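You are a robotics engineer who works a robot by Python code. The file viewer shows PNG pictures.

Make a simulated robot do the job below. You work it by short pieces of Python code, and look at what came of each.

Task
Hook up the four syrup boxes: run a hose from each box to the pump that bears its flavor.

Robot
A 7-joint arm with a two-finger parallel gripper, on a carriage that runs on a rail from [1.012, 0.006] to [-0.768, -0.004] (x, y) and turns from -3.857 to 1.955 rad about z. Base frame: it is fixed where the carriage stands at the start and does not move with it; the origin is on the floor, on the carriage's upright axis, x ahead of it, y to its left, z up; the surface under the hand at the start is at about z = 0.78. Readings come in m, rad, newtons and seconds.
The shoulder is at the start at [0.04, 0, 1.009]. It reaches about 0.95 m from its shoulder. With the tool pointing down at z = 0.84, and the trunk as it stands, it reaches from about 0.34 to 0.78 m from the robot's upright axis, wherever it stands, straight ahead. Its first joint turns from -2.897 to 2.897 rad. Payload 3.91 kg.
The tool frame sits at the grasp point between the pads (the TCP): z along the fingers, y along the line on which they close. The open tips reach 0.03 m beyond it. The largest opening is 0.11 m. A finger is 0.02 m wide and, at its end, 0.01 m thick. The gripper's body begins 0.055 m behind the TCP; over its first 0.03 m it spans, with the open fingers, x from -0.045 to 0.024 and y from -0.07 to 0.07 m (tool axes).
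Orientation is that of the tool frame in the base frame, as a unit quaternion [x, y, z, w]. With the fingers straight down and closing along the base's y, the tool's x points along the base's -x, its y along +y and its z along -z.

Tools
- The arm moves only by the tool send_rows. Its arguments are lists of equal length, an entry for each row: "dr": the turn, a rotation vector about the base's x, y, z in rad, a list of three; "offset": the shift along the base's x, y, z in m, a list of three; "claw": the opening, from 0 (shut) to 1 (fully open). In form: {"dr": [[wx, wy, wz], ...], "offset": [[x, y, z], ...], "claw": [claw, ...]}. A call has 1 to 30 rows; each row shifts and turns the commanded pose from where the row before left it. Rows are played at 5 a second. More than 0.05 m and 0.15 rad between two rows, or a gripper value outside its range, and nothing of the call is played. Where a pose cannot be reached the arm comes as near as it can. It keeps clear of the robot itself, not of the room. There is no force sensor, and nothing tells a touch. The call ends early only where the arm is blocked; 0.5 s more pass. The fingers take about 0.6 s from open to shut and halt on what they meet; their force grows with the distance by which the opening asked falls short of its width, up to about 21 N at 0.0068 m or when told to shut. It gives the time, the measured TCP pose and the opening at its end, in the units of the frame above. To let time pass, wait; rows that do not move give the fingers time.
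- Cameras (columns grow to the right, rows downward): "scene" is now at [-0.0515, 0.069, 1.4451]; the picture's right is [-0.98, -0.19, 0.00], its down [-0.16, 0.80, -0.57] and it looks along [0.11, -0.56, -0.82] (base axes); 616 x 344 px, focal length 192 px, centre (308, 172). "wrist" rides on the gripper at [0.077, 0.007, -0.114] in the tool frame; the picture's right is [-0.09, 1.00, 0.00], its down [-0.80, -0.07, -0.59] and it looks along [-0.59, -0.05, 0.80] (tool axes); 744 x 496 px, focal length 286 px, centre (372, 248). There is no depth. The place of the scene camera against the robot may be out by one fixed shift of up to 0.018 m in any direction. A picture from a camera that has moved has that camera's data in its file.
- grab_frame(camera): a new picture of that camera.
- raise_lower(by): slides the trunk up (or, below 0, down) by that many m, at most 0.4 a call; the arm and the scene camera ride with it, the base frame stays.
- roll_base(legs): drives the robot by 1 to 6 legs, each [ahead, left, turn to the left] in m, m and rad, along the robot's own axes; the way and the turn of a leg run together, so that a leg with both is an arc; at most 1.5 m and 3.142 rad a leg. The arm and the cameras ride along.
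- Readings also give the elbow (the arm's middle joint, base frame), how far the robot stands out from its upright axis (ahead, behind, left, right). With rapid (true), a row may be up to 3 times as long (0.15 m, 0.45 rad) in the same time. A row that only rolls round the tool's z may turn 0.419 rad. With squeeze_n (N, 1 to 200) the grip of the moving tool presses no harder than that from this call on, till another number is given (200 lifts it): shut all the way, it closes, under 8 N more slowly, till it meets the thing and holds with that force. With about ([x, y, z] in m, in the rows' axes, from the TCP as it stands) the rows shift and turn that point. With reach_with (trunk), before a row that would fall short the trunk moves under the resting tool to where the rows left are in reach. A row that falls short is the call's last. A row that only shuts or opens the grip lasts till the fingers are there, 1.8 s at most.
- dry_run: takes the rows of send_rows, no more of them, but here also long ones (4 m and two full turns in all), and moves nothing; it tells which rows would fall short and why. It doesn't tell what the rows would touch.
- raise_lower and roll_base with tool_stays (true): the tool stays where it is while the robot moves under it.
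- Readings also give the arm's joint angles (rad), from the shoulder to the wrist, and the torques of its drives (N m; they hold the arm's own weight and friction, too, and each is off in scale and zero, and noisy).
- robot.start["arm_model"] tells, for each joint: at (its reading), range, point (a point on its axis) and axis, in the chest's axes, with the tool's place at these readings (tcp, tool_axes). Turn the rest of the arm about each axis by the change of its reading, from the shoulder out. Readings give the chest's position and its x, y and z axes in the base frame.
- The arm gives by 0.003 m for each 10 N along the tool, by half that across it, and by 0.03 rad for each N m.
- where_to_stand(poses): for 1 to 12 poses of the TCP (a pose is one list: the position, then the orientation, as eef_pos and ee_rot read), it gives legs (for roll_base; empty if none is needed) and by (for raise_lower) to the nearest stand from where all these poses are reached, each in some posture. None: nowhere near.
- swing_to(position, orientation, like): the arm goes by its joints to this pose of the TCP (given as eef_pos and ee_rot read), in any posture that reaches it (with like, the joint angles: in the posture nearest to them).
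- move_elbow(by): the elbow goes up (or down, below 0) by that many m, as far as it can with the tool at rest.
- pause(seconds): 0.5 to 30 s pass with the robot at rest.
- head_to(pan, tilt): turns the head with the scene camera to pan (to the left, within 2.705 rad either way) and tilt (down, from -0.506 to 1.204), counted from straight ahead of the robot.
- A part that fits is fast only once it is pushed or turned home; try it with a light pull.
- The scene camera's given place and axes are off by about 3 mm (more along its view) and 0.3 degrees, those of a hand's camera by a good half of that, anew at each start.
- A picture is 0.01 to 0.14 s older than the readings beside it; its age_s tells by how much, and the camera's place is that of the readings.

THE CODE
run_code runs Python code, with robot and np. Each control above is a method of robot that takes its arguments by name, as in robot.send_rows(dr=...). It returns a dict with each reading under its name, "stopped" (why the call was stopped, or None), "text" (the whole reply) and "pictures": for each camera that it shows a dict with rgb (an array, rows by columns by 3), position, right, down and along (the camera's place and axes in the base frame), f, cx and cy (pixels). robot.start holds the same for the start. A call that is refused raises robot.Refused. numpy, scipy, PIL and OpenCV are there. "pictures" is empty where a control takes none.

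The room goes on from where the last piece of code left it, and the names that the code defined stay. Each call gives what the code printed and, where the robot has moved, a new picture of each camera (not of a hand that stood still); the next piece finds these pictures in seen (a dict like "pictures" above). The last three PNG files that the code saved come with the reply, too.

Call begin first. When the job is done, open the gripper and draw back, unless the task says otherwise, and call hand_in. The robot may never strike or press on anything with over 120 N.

Request:
begin()

```text
The code runs in /workdir/runs/start0.
t: 0.0
eef_pos: [0.0183, -0.4246, 1.202]
ee_rot: [0.0, 1.0, 0.001, 0.001]
finger_gap: 0.1101
joint angles: [1.59, 0.07, -0.031, 1.546, 0.002, 1.525, -1.621]
joint torques: [0.2, -12.25, 0.14, -7.22, 0.1, -0.02, -0.11]
elbow: [0.0395, -0.062, 1.3896]
trunk travel left (down, up): [-0.454, 0.136]
robot x, y, heading: [0.0002, 0.0012, 0.001]
stands out: [1.222, 0.979, 0.22, 0.495]
chest position: [0.0014, -0.0003, 1.008]
chest axes: [[1.0, 0.0, 0.0], [0.0, 1.0, 0.0], [0.0, 0.0, 1.0]]
head pan, tilt: [-1.375, 0.958]
at 0 s; pictures: scene, wrist
```

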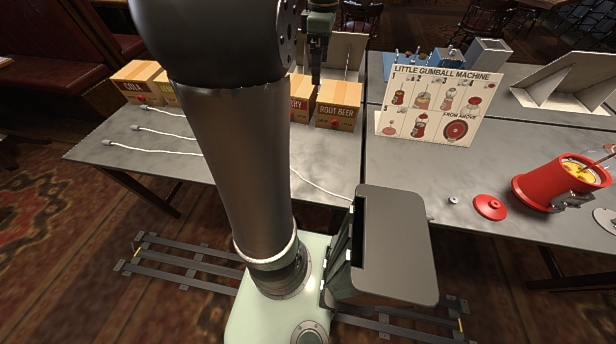

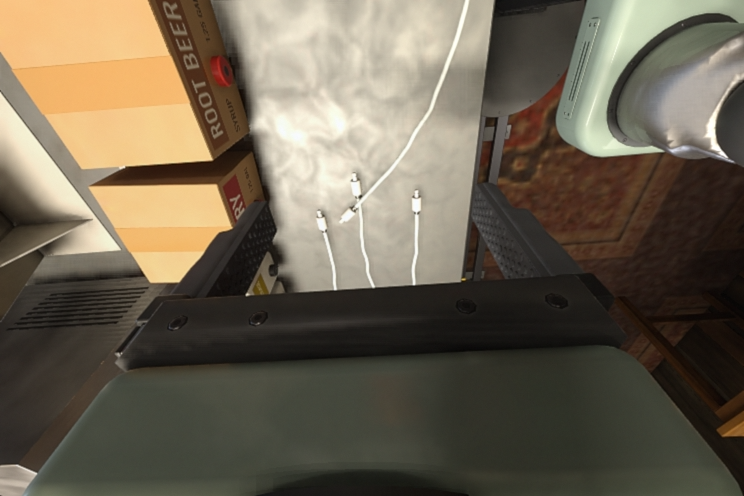

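```python
import cv2, json
from PIL import Image
print({k:(v if k not in('pictures',) else None) for k,v in robot.start.items()})
for c,p in robot.start['pictures'].items():
    print(c,{k:v for k,v in p.items() if k!='rgb'})
def sv(p,name,s=2,crop=None):
    im=p['rgb'] if isinstance(p,dict) else p
    if crop: im=im[crop[1]:crop[3],crop[0]:crop[2]]
    im=cv2.resize(im,None,fx=s,fy=s,interpolation=cv2.INTER_CUBIC)
    Image.fromarray(im).save(name)
sv(robot.start['pictures']['scene'],'a.png',3)
sv(robot.start['pictures']['wrist'],'b.png',2)
```

```text
{'stopped': None, 'text': 't: 0.0\neef_pos: [0.0183, -0.4246, 1.202]\nee_rot: [0.0, 1.0, 0.001, 0.001]\nfinger_gap: 0.1101\njoint angles: [1.59, 0.07, -0.031, 1.546, 0.002, 1.525, -1.621]\njoint torques: [0.2, -12.25, 0.14, -7.22, 0.1, -0.02, -0.11]\nelbow: [0.0395, -0.062, 1.3896]\ntrunk travel left (down, up): [-0.454, 0.136]\nrobot x, y, heading: [0.0002, 0.0012, 0.001]\nstands out: [1.222, 0.979, 0.22, 0.495]\nchest position: [0.0014, -0.0003, 1.008]\nchest axes: [[1.0, 0.0, 0.0], [0.0, 1.0, 0.0], [0.0, 0.0, 1.0]]\nhead pan, tilt: [-1.375, 0.958]', 't': 0.0, 'eef_pos': [0.0183, -0.4246, 1.202], 'ee_rot': [0.0, 1.0, 0.001, 0.001], 'finger_gap': 0.1101, 'joint angles': [1.59, 0.07, -0.031, 1.546, 0.002, 1.525, -1.621], 'joint torques': [0.2, -12.25, 0.14, -7.22, 0.1, -0.02, -0.11], 'elbow': [0.0395, -0.062, 1.3896], 'trunk travel left (down, up)': [-0.454, 0.136], 'robot x, y, heading': [0.0002, 0.0012, 0.001], 'stands out': [1.222, 0.979, 0.22, 0.495], 'chest position': [0.0014, -0.0003, 1.008], 'chest axes': [[1.0, 0.0, 0.0], [0.0, 1.0, 0.0], [0.0, 0.0, 1.0]], 'head pan, tilt': [-1.375, 0.958], 'pictures': None, 'arm_model': {'at': [1.59034, 0.06964, -0.03107, 1.54671, 0.00209, 1.52524, -1.62141], 'range': [[-2.86234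, 2.86234], [-1.46608, 2.05949], [-2.56563, 2.56563], [0.03491, 2.56563], [-2.86234, 2.86234], [-2.00713, 2.00713], [-3.00197, 3.00197]], 'point': [[0.04, 0.0, -0.16], [0.04, 0.0, 0.0], [0.0398, -0.0079, 0.1137], [0.0376, -0.0641, 0.3765], [0.0317, -0.1807, 0.409], [0.0194, -0.425, 0.3978], [0.0194, -0.425, 0.3278]], 'axis': [[0.0, 0.0, -1.0], [0.9998, -0.0195, 0.0], [-0.0014, -0.0696, 0.9976], [0.9987, -0.0505, -0.0022], [-0.0506, -0.9977, -0.0455], [0.9987, -0.0506, -0.0001], [-0.0001, 0.0, -1.0]], 'slides': [False, False, False, False, False, False, False], 'tcp': [0.0194, -0.425, 0.1928], 'tool_axes': [[-1.0, 0.0, 0.0001], [0.0, 1.0, 0.0], [-0.0001, 0.0, -1.0]]}}
scene {'position': array([-0.0515,  0.069 ,  1.4451]), 'right': array([-0.9811, -0.1936,  0.    ]), 'down': array([-0.1585,  0.803 , -0.5746]), 'along': array([ 0.1113, -0.5637, -0.8185]), 'f': 191.6, 'cx': 308.0, 'cy': 172.0, 'age_s': 0.02}
wrist {'position': array([-0.0577, -0.418 ,  1.3173]), 'right': array([ 0.0871,  0.9962, -0.0013]), 'down': array([ 0.8008, -0.0693,  0.5949]), 'along': array([ 0.5925, -0.0529, -0.8037]), 'f': 286.5, 'cx': 372.0, 'cy': 248.0, 'age_s': 0.029}
at 0 s; pictures: a.png, b.png
```

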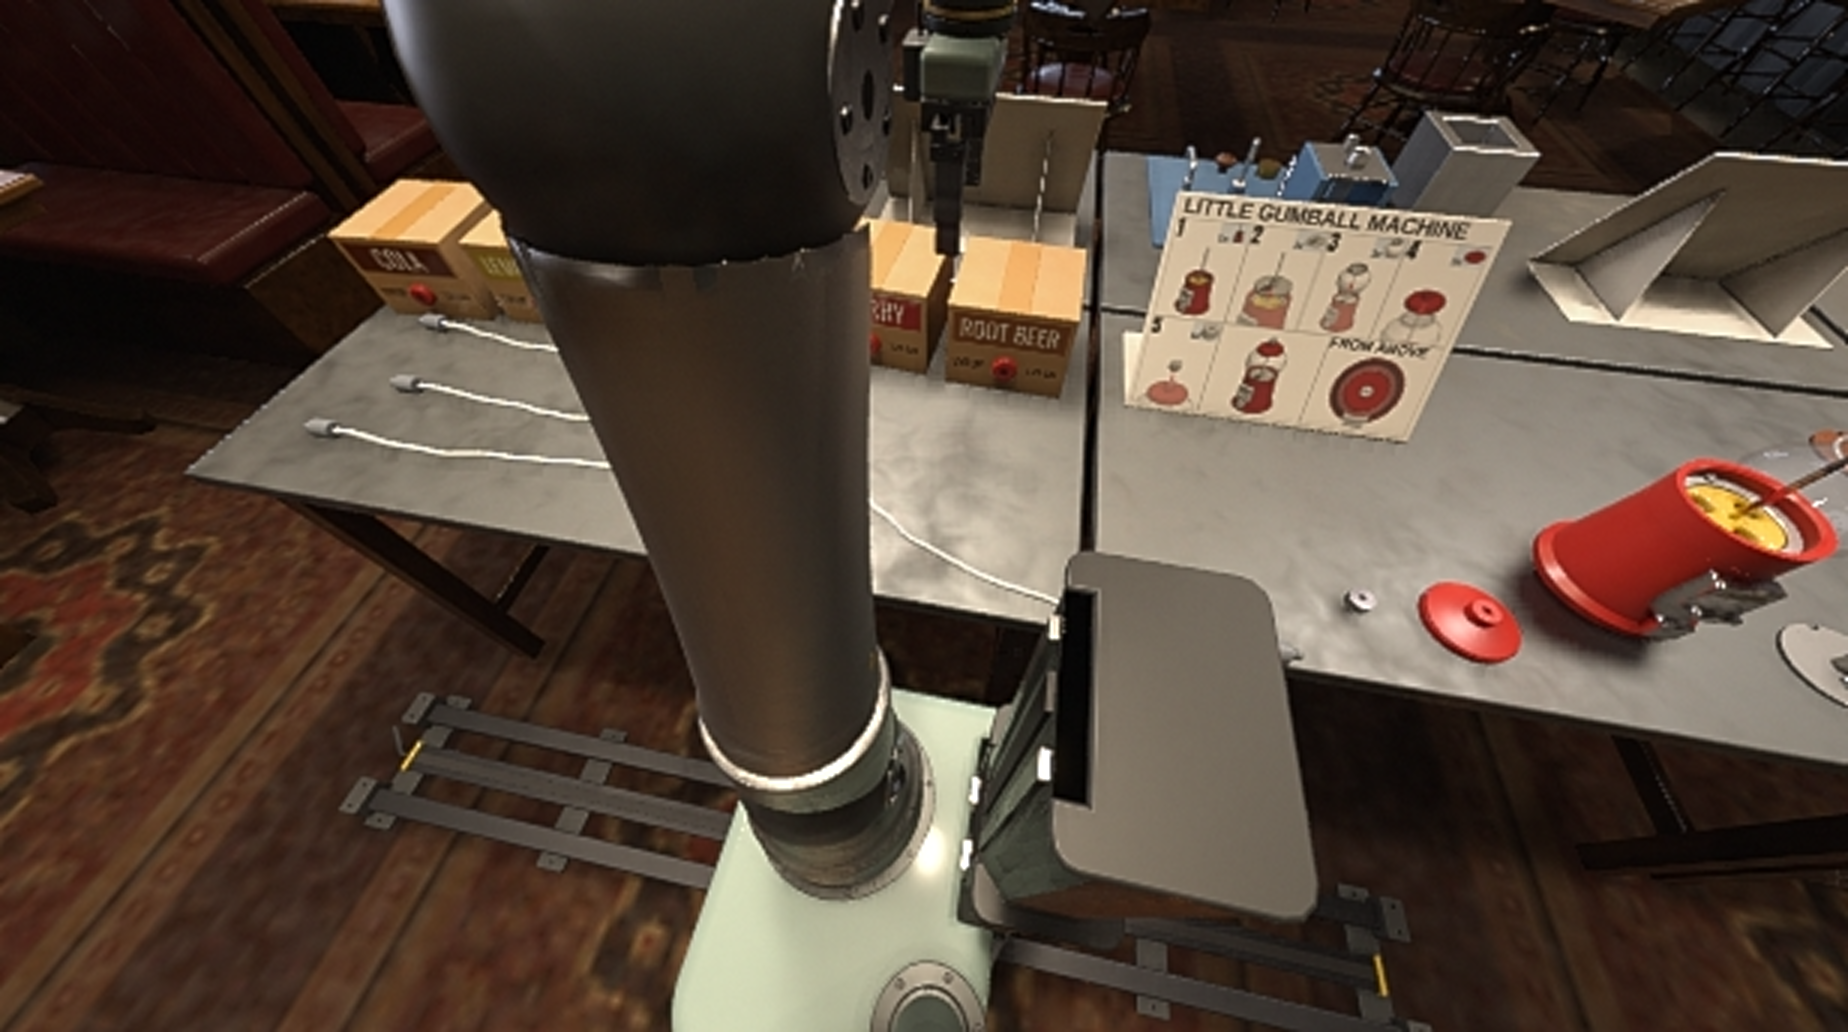

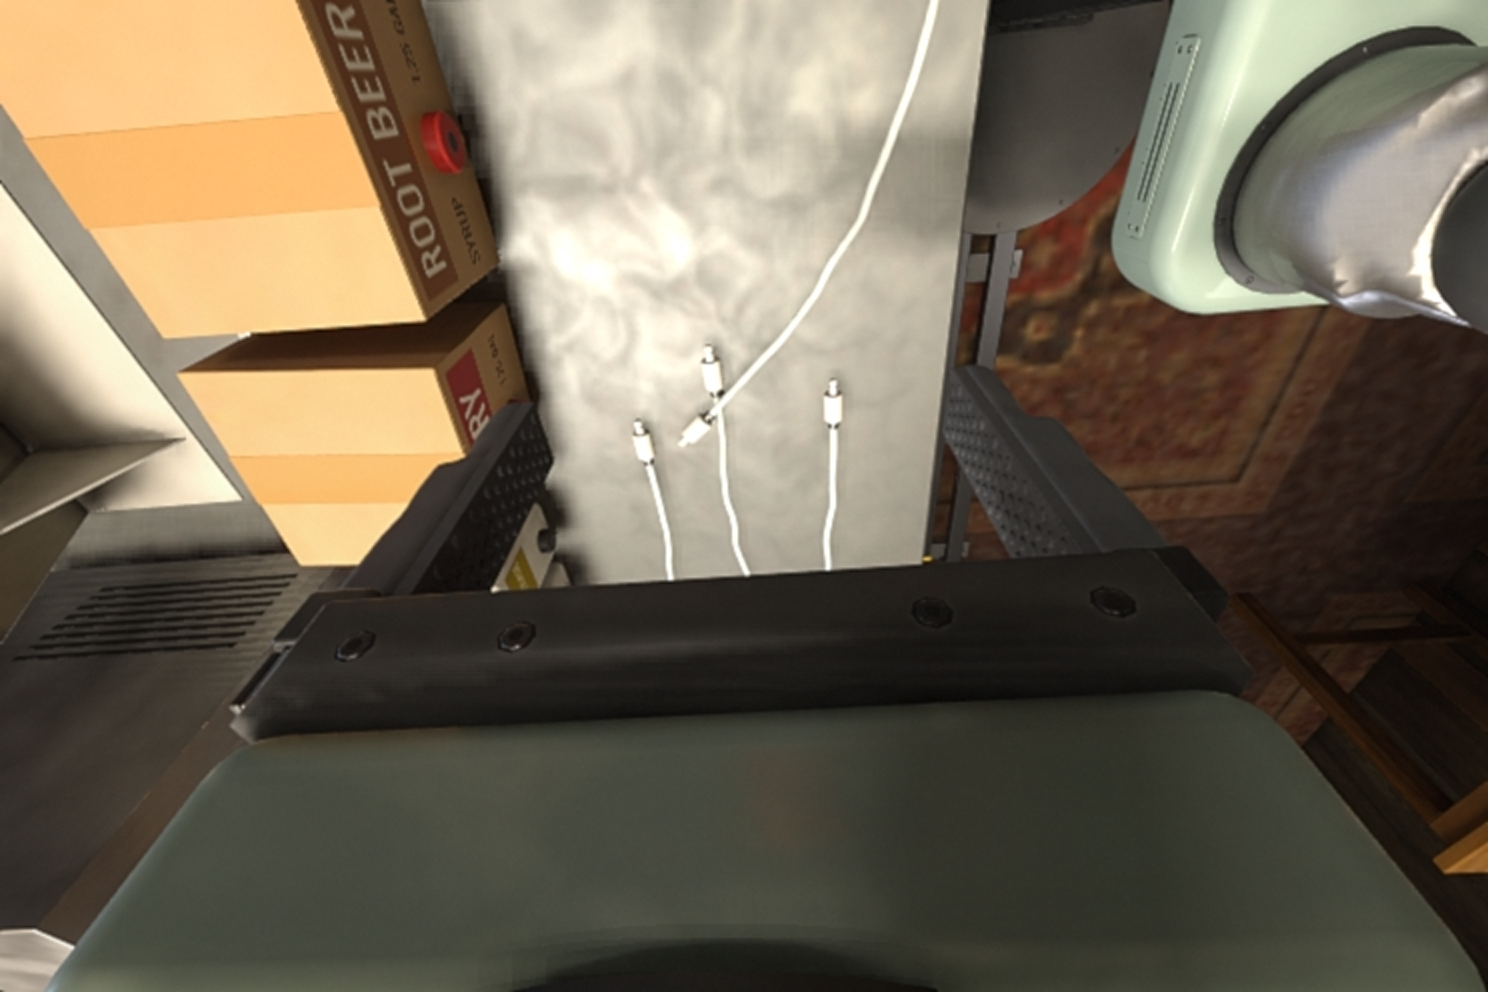

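```python
from scipy.spatial.transform import Rotation as Rot
S={'r':robot.start,'claw':1.0}
def upd(r):
    S['r']=r; return r
def pos(): return np.array(S['r']['eef_pos'],float)
def rot(): return Rot.from_quat(S['r']['ee_rot'])
def st():
    r=S['r']; print('t',r['t'],'pos',r['eef_pos'],'q',r['ee_rot'],'gap',r['finger_gap'],'stop',r['stopped']); print(' J',r['joint angles'],'T',r['joint torques'],'base',r['robot x, y, heading'],'chest',r['chest position'],'elbow',r['elbow'])
def Rxz(x,z):
    z=np.array(z,float);z/=np.linalg.norm(z);x=np.array(x,float);x-=z*(x@z);x/=np.linalg.norm(x)
    return Rot.from_matrix(np.c_[x,np.cross(z,x),z])
def plan(p=None,R=None,claw=None,step=0.03,astep=0.1,p0=None,R0=None,nmin=1):
    p0=pos() if p0 is None else p0; R0=rot() if R0 is None else R0
    d=np.zeros(3) if p is None else np.array(p,float)-p0
    w=np.zeros(3) if R is None else (R*R0.inv()).as_rotvec()
    n=max(nmin,int(np.ceil(np.linalg.norm(d)/step)),int(np.ceil(np.linalg.norm(w)/astep)))
    c=S['claw'] if claw is None else claw
    return [list(map(float,w/n))]*n,[list(map(float,d/n))]*n,[float(c)]*n
def go(p=None,R=None,claw=None,step=0.03,astep=0.1,nmin=1,**kw):
    dr,off,cl=plan(p,R,claw,step,astep,nmin=nmin)
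    S['claw']=cl[0]
    for i in range(0,len(dr),30):
        r=upd(robot.send_rows(dr=dr[i:i+30],offset=off[i:i+30],claw=cl[i:i+30],**kw))
        if r['stopped']: print('STOPPED',r['stopped']); break
    return r
def grab(c='wrist'):
    return robot.grab_frame(camera=c)['pictures'][c]
def ray(p,u,v):
    d=p['along']+p['right']*(u-p['cx'])/p['f']+p['down']*(v-p['cy'])/p['f']; return d/np.linalg.norm(d)
def hit(p,u,v,val,ax=2):
    d=ray(p,u,v); o=p['position']; return o+d*(val-o[ax])/d[ax]
def proj(p,X):
    d=np.array(X,float)-p['position']; z=d@p['along']
    return np.stack([p['cx']+p['f']*(d@p['right'])/z,p['cy']+p['f']*(d@p['down'])/z],-1)
def tri(obs):
    A=np.zeros((3,3));b=np.zeros(3)
    for p,u,v in obs:
        d=ray(p,u,v);M=np.eye(3)-np.outer(d,d);A+=M;b+=M@p['position']
    X=np.linalg.solve(A,b)
    return X,[np.round(proj(p,X)-[u,v],1).tolist() for p,u,v in obs]
np.set_printoptions(precision=4,suppress=True)
RD=Rxz([0,1,0],[0,0,-1])
r=go([0.25,-0.40,1.2],RD); st(); print(r['text'])
P={}
P['o1']=grab(); sv(P['o1'],'a.png',2)
```

```text
t 3.6 pos [0.2506, -0.4016, 1.1998] q [0.706, 0.708, 0.0, -0.002] gap 0.1101 stop None
 J [1.171, 0.148, 0.098, 1.456, -0.016, 1.543, 0.496] T [0.3, -13.7, 0.33, -7.03, 0.23, -0.07, -0.17] base [0.0002, 0.0012, 0.001] chest [0.0014, -0.0003, 1.008] elbow [0.0779, -0.0822, 1.3813]
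t: 3.6
eef_pos: [0.2506, -0.4016, 1.1998]
ee_rot: [0.706, 0.708, 0.0, -0.002]
finger_gap: 0.1101
joint angles: [1.171, 0.148, 0.098, 1.456, -0.016, 1.543, 0.496]
joint torques: [0.3, -13.7, 0.33, -7.03, 0.23, -0.07, -0.17]
elbow: [0.0779, -0.0822, 1.3813]
joints allow a turn about the tool's z of: [2.443, -3.491]
trunk travel left (down, up): [-0.454, 0.136]
robot x, y, heading: [0.0002, 0.0012, 0.001]
stands out: [1.222, 0.979, 0.22, 0.455]
chest position: [0.0014, -0.0003, 1.008]
chest axes: [[1.0, 0.0, 0.0], [0.0, 1.0, 0.0], [0.0, 0.0, 1.0]]
head pan, tilt: [-1.375, 0.958]
at 4 s; pictures: scene, wrist, a.png
```

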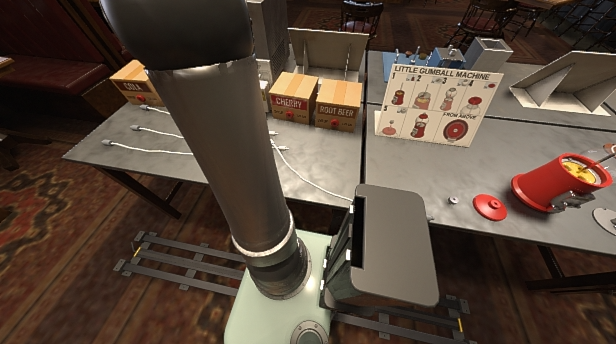

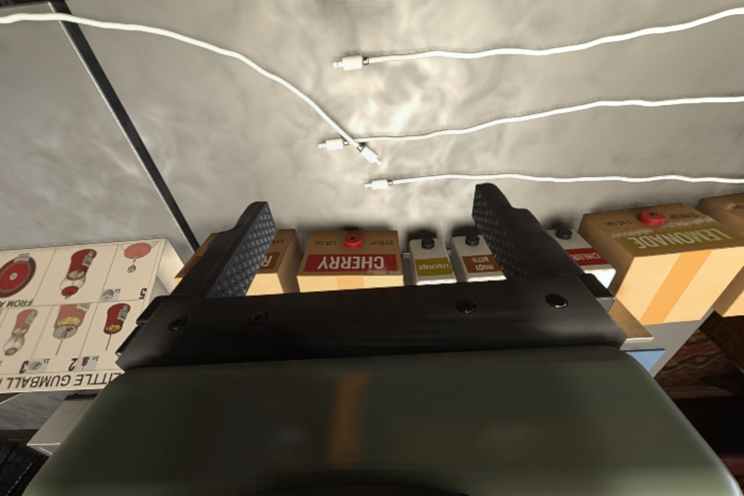

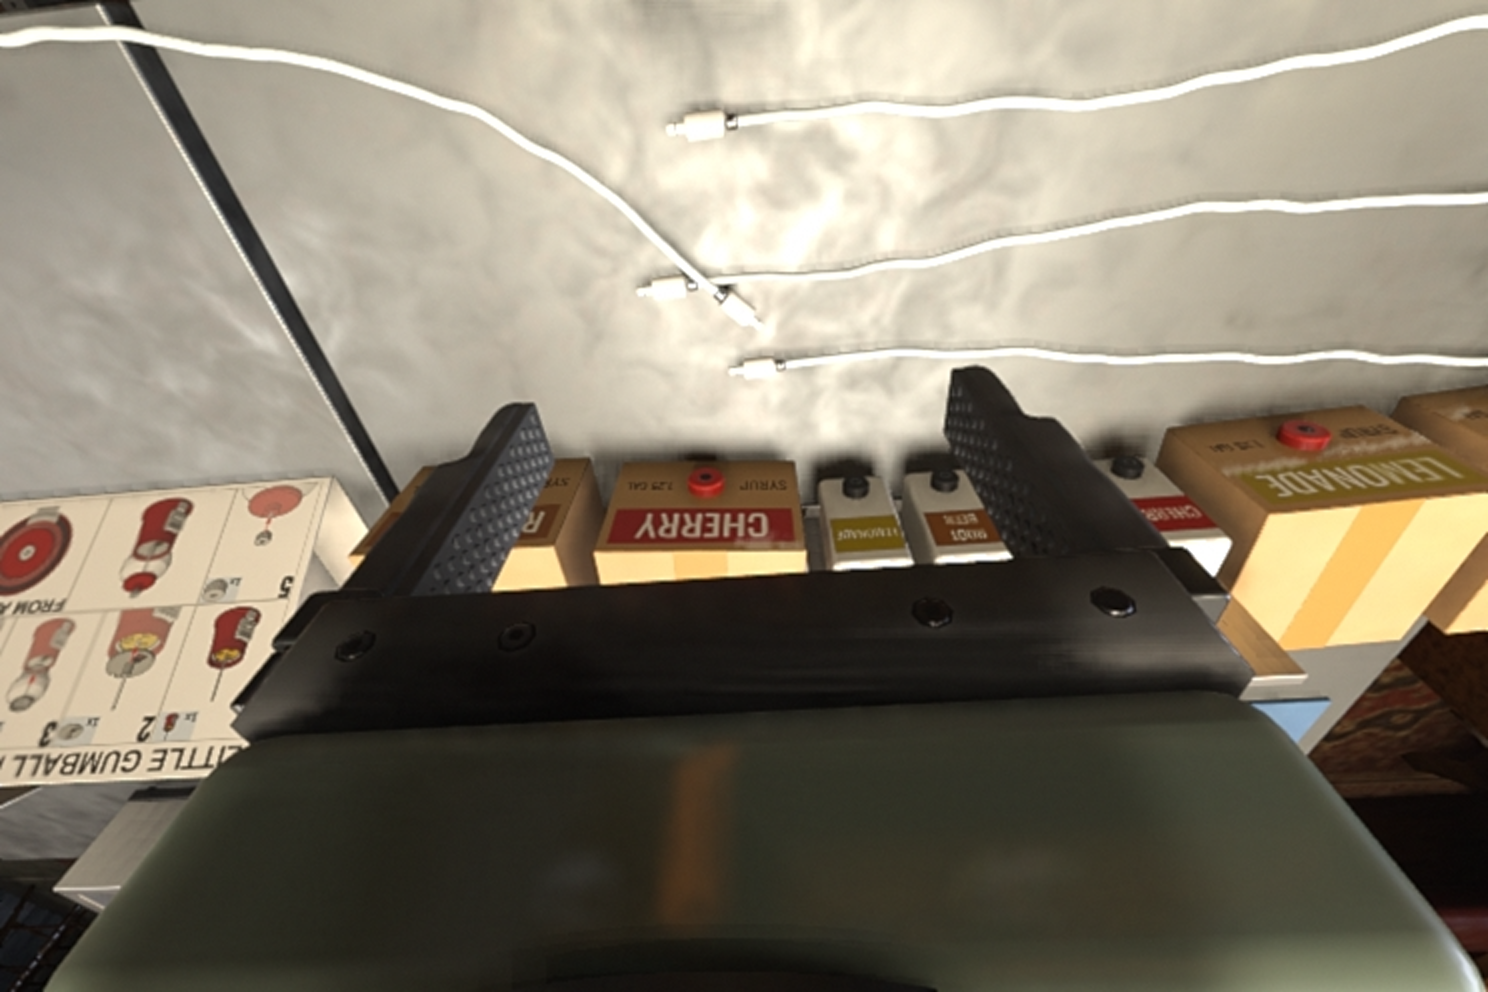

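```python
def RT(tilt,yaw=0):
    # tilt fingers toward -y by tilt (deg), camera on the +y/upper side
    return Rot.from_euler('z',yaw,degrees=True)*Rot.from_euler('x',-tilt,degrees=True)*RD
print(RT(30).as_matrix())
def svr(p,name,s=2,crop=None):
    im=p['rgb']
    if crop: im=im[crop[1]:crop[3],crop[0]:crop[2]]
    sv(np.ascontiguousarray(im[::-1,::-1]),name,s)
r=go([0.42,-0.45,1.08],RT(35)); st()
P['o2']=grab(); svr(P['o2'],'a.png',2)
```

```text
[[ 0.     1.     0.   ]
 [ 0.866  0.    -0.5  ]
 [-0.5    0.    -0.866]]
t 5.7 pos [0.42, -0.4481, 1.0815] q [0.675, 0.673, -0.215, 0.214] gap 0.1101 stop None
 J [0.817, 0.333, 0.129, 1.649, -0.686, 0.857, 1.25] T [0.19, -17.86, 0.35, -7.12, -0.38, -0.29, -0.06] base [0.0002, 0.0012, 0.001] chest [0.001, 0.0003, 1.0102] elbow [0.153, -0.1151, 1.3581]
at 6 s; pictures: scene, wrist, a.png
```

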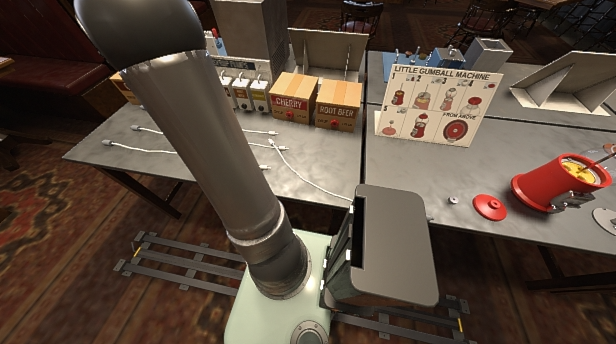

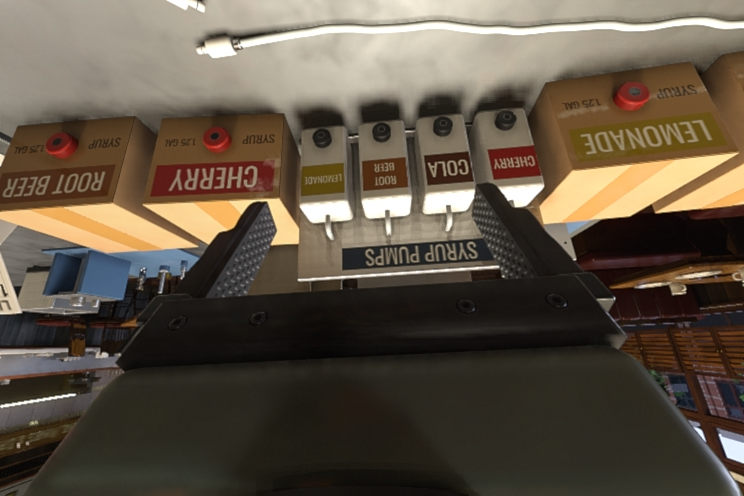

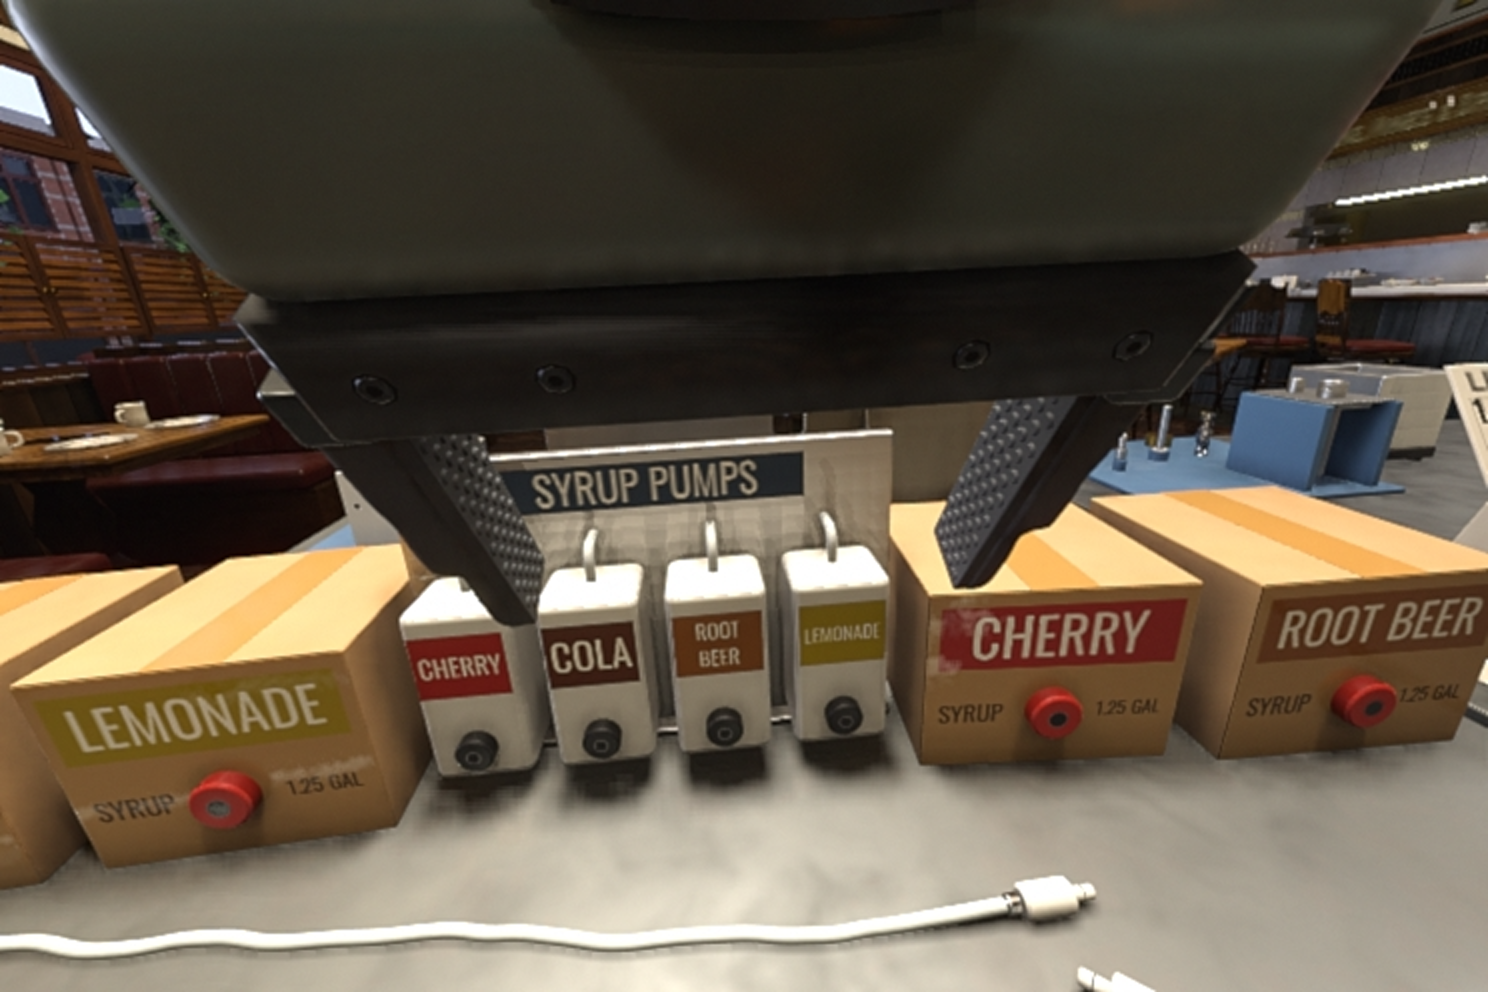

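```python
go([0.42,-0.42,1.1],RT(10))
P['o3']=grab()
r=upd(robot.roll_base(legs=[[0.45,0,0]])); st()
P['o4']=grab(); svr(P['o4'],'a.png',2)
P['s4']=grab('scene'); sv(P['s4'],'b.png',2)
```

```text
t 9.9 pos [0.8726, -0.4175, 1.0996] q [0.704, 0.705, -0.061, 0.062] gap 0.1101 stop None
 J [0.963, 0.407, 0.243, 1.4, -0.236, 1.232, 0.89] T [0.35, -19.12, 1.21, -7.18, 0.08, -0.22, -0.15] base [0.4538, 0.005, 0.004] chest [0.4502, 0.0028, 1.0095] elbow [0.6038, -0.1416, 1.344]
at 10 s; pictures: scene, wrist, a.png, b.png
```

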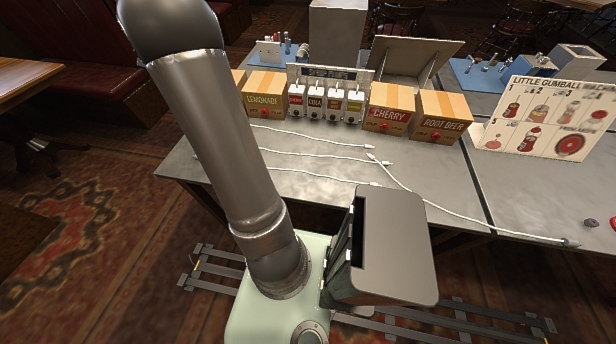

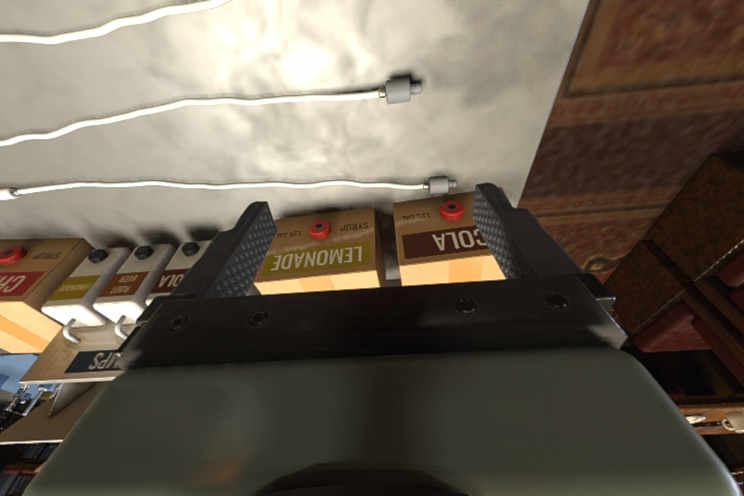

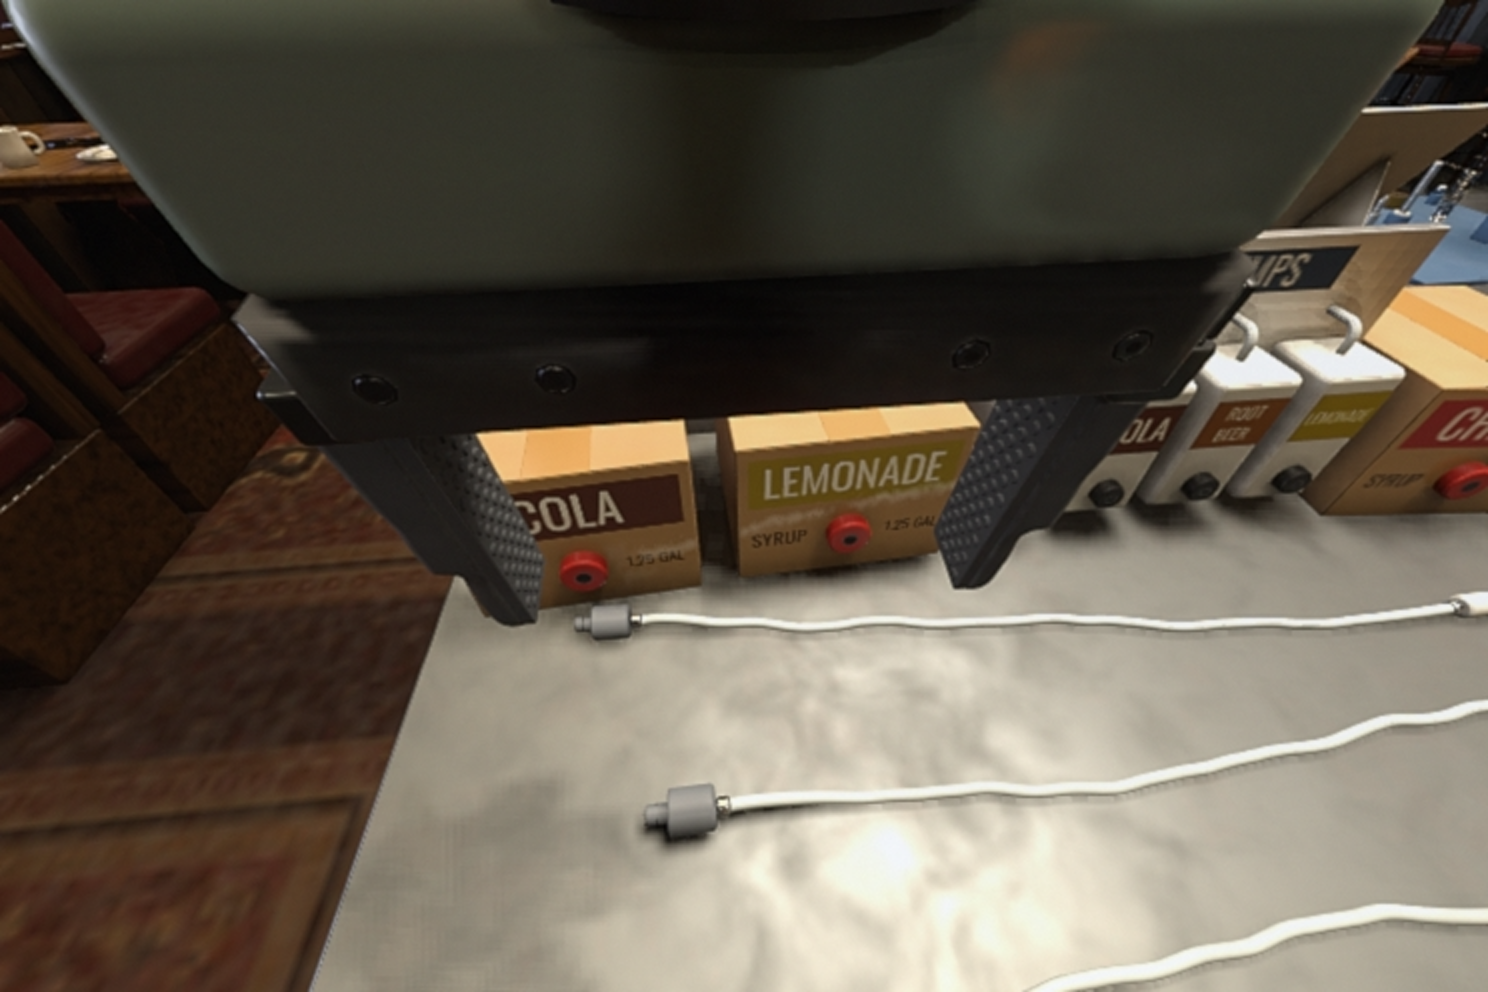

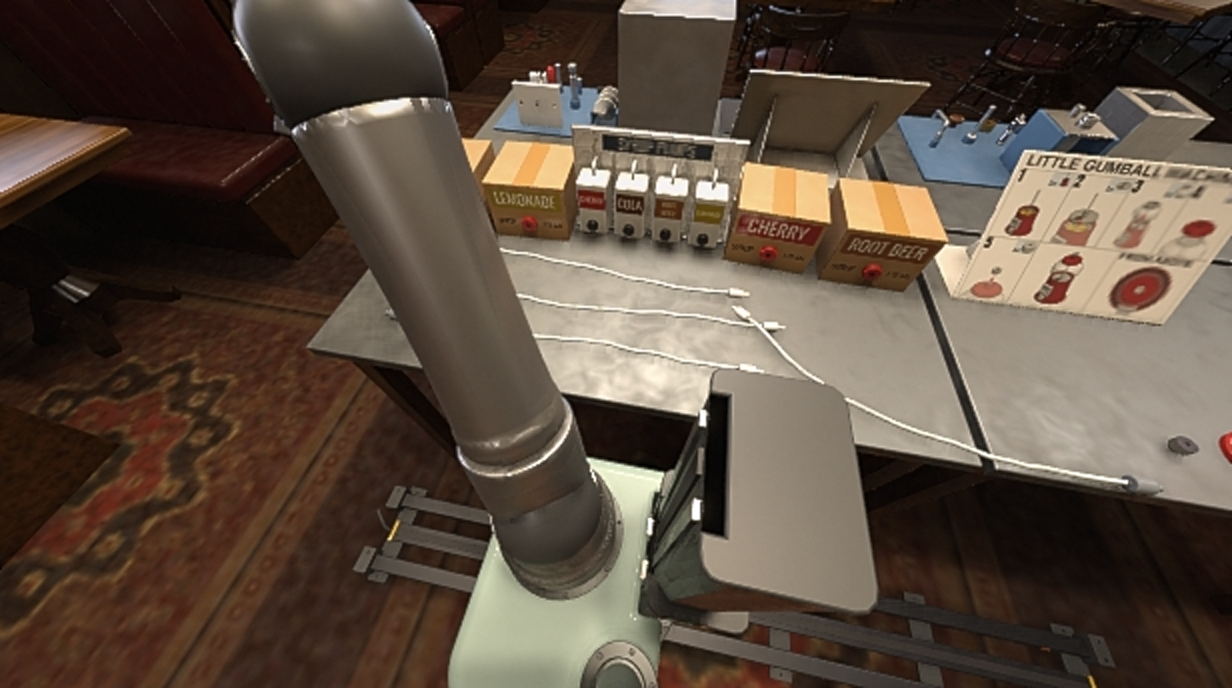

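```python
def ortho(p,x0,x1,y0,y1,z=0.785,res=0.001,grid=0.1):
    # view as from robot: +x to left, -y up
    xs=np.arange(x1,x0,-res); ys=np.arange(y0,y1,res)
    X,Y=np.meshgrid(xs,ys); W=np.stack([X,Y,np.full_like(X,z)],-1)
    uv=proj(p,W).astype(np.float32)
    im=cv2.remap(p['rgb'],uv[...,0]-0.5,uv[...,1]-0.5,cv2.INTER_CUBIC)
    im[((W-p['position'])@p['along'])<0]=0
    if grid:
        for x in np.arange(np.ceil(x0/grid)*grid,x1,grid):
            c=int(round((x1-x)/res)); cv2.line(im,(c,0),(c,im.shape[0]),(0,160,255),1); cv2.putText(im,'%.2f'%x,(c+2,12),0,0.4,(255,255,0),1)
        for y in np.arange(np.ceil(y0/grid)*grid,y1,grid):
            c=int(round((y-y0)/res)); cv2.line(im,(0,c),(im.shape[1],c),(0,160,255),1); cv2.putText(im,'%.2f'%y,(2,c-2),0,0.4,(255,255,0),1)
    return im
Image.fromarray(ortho(P['s4'],-0.6,1.3,-1.0,-0.15)).save('a.png')
Image.fromarray(ortho(P['o1'],-0.6,1.3,-1.0,-0.15)).save('b.png')
Image.fromarray(ortho(P['o4'],-0.6,1.3,-1.0,-0.15)).save('c.png')
print(tri([(P['o2'],216,138),(P['o1'],353,239)]))
print(tri([(P['o2'],634,92),(P['o1'],653,215),(P['o4'],320,228)]))
print(tri([(P['o2'],321,136),(P['o1'],428,243),(P['o4'],96,254)]))
print(tri([(P['o2'],197,50),(P['o1'],365,186)]))
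```

```text
(array([ 0.1899, -0.6493,  0.8349]), [[-0.3, -0.3], [0.1, 0.2]])
(array([ 0.7683, -0.6414,  0.8351]), [[-0.4, 1.8], [-0.2, 0.3], [-0.1, -1.6]])
(array([ 0.3414, -0.6701,  0.833 ]), [[0.4, 0.8], [-0.4, -1.0], [0.3, 0.4]])
(array([ 0.2222, -0.5525,  0.7942]), [[1.0, 1.2], [-0.4, -0.7]])
at 10 s; pictures: a.png, b.png, c.png
```

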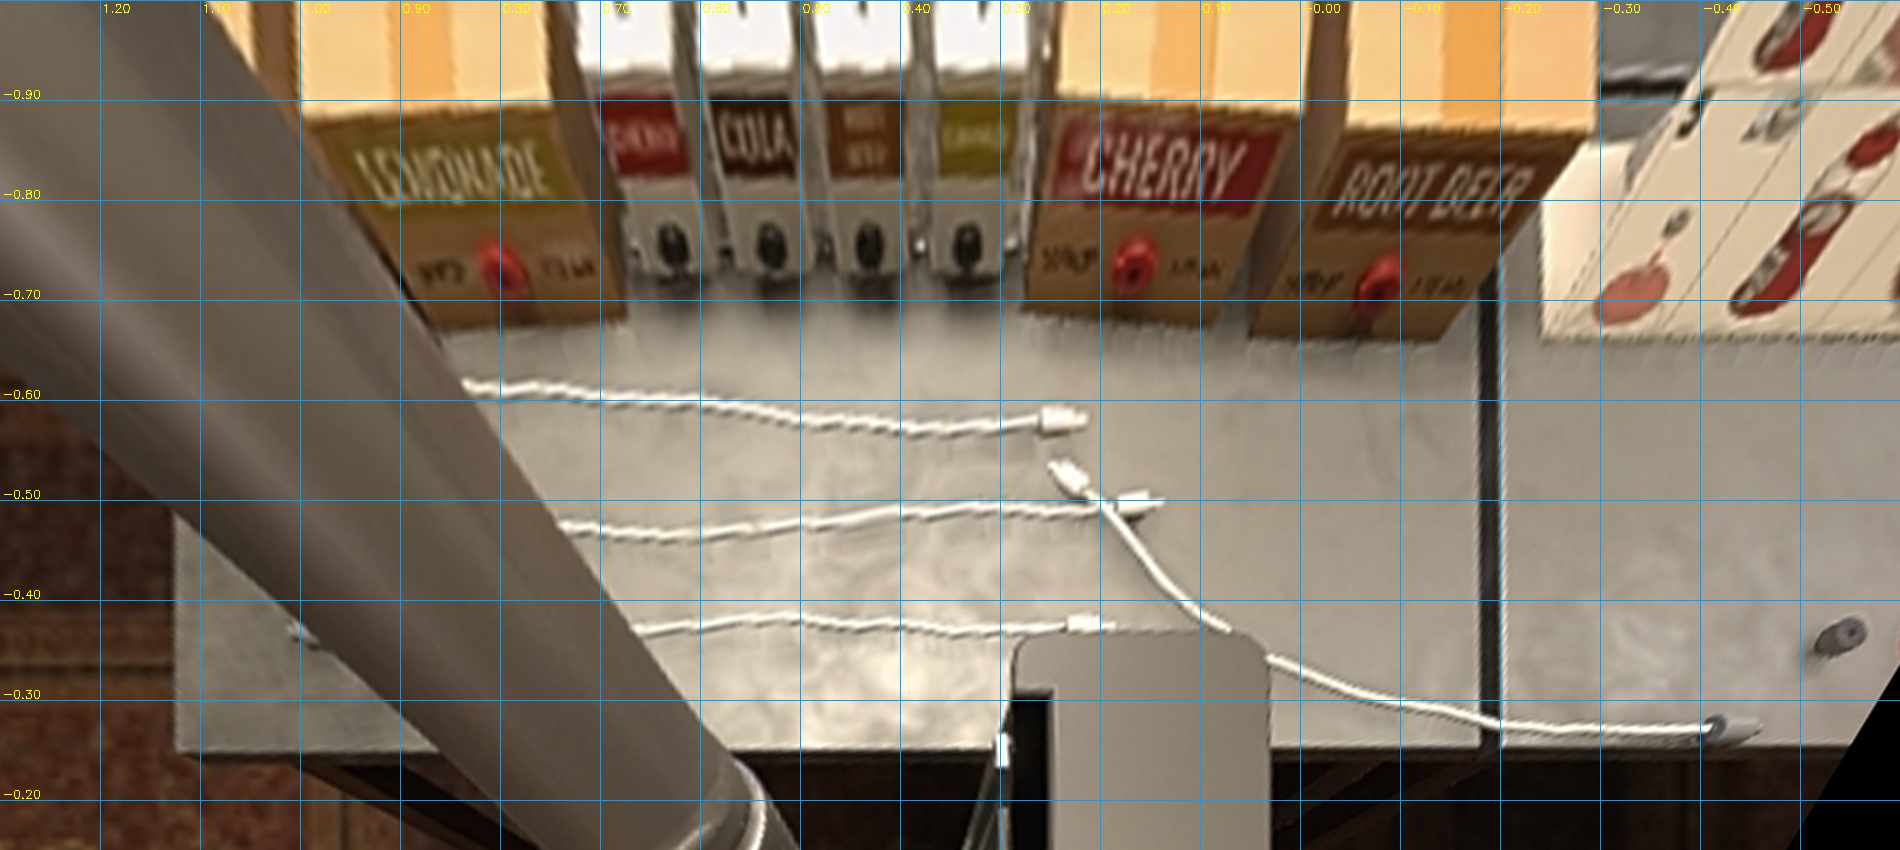

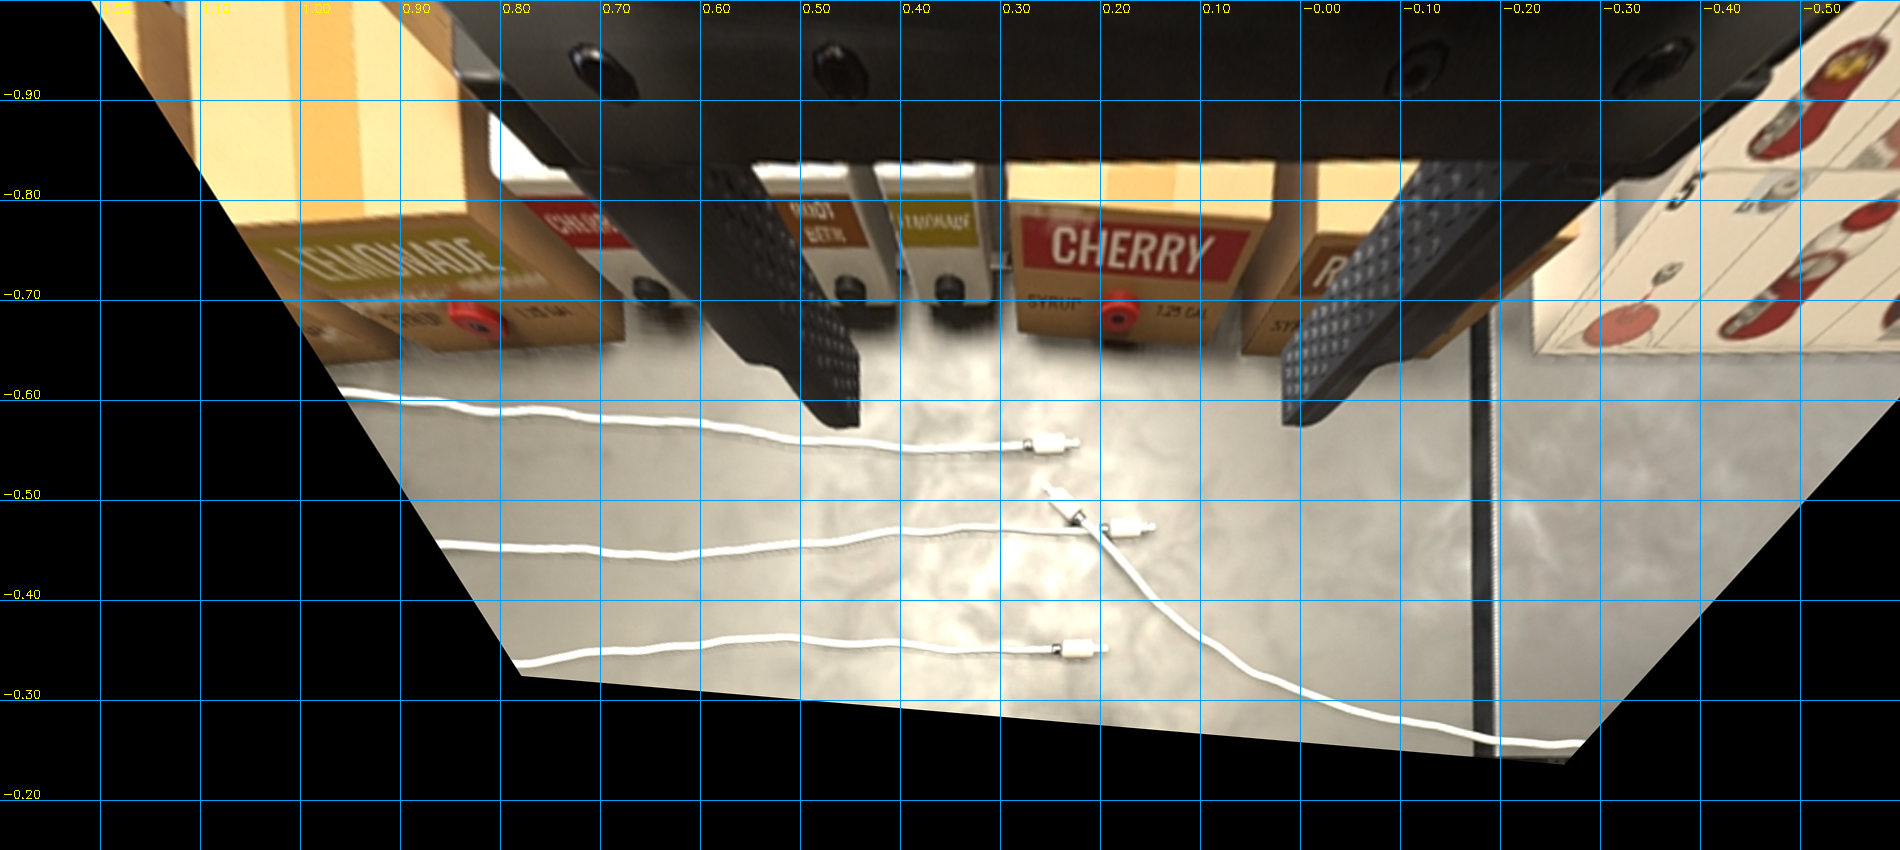

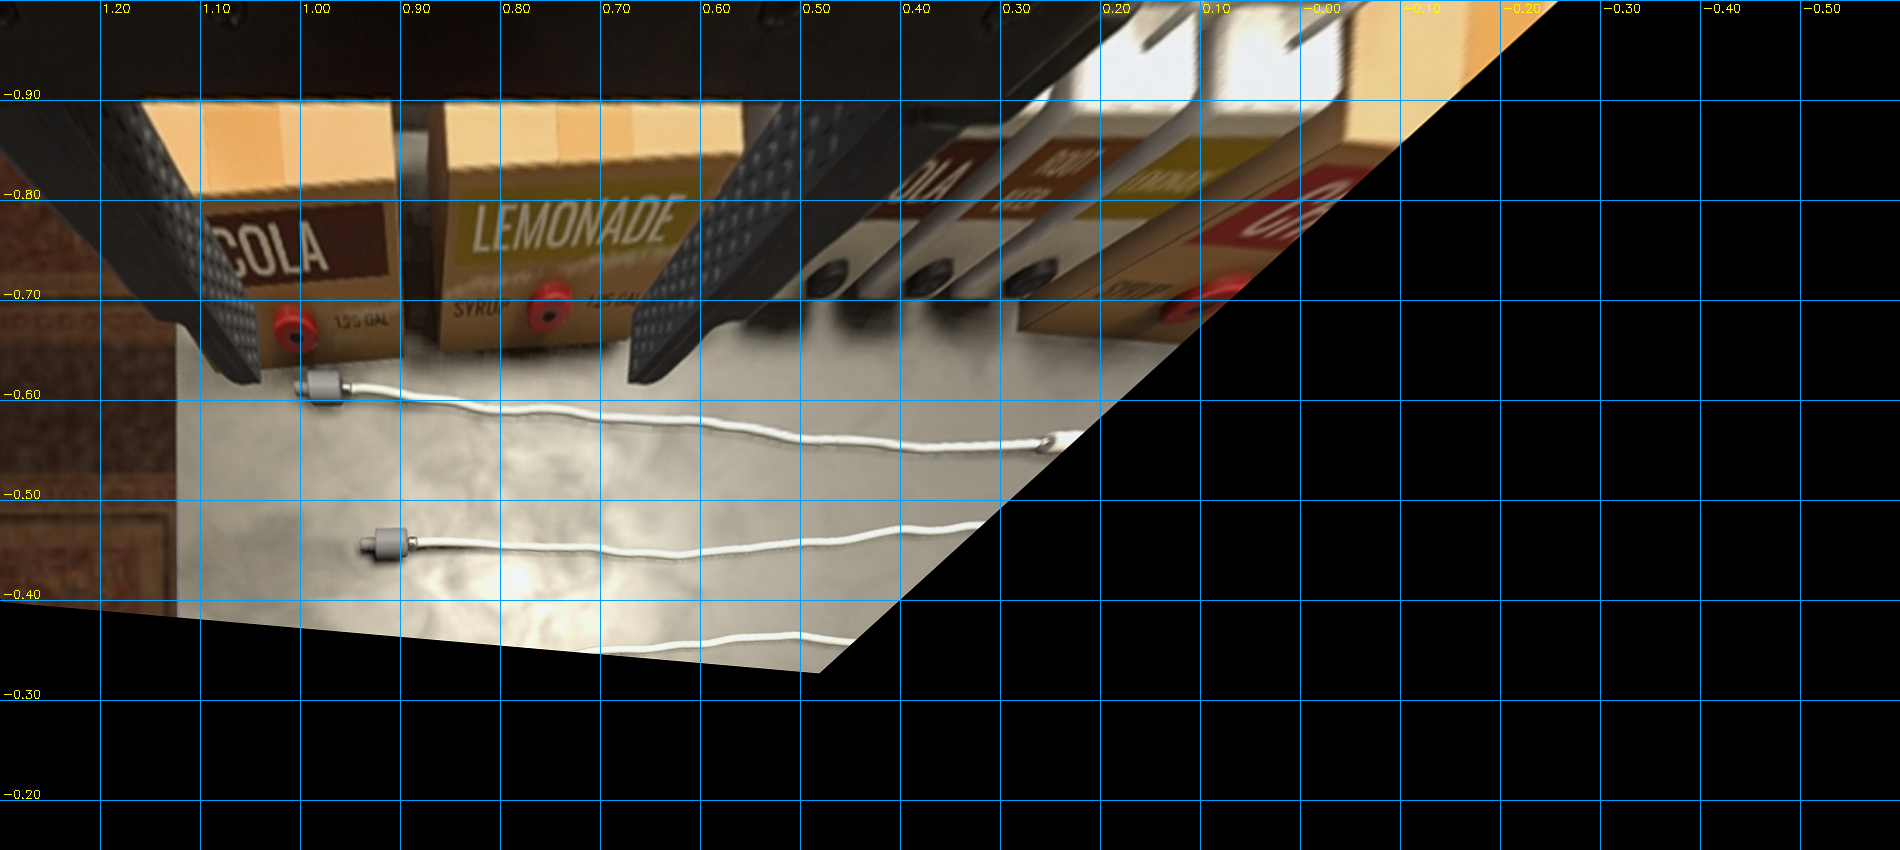

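```python
go([0.95,-0.52,0.90],RT(25)); st()
P['c1']=grab(); svr(P['c1'],'a.png',2)
go([0.905,-0.46,0.87],RT(0)); st()
P['c2']=grab(); svr(P['c2'],'b.png',2)
```

```text
t 12.1 pos [0.9502, -0.5198, 0.8982] q [0.69, 0.69, -0.154, 0.153] gap 0.1101 stop None
 J [0.806, 0.827, 0.077, 1.288, -0.536, 0.787, 1.145] T [0.39, -25.24, 0.73, -7.16, -0.09, -0.15, -0.15] base [0.4543, 0.005, 0.004] chest [0.4521, 0.0029, 1.0094] elbow [0.7068, -0.2144, 1.2394]
t 13.7 pos [0.9055, -0.4607, 0.8721] q [0.706, 0.708, 0.002, 0.002] gap 0.1101 stop None
 J [1.018, 0.824, 0.288, 1.354, -0.246, 0.995, 0.887] T [0.0, -24.09, 2.29, -6.62, 0.11, 0.06, -0.1] base [0.4543, 0.005, 0.004] chest [0.452, 0.0029, 1.0094] elbow [0.6609, -0.2481, 1.2411]
at 14 s; pictures: scene, wrist, a.png, b.png
```

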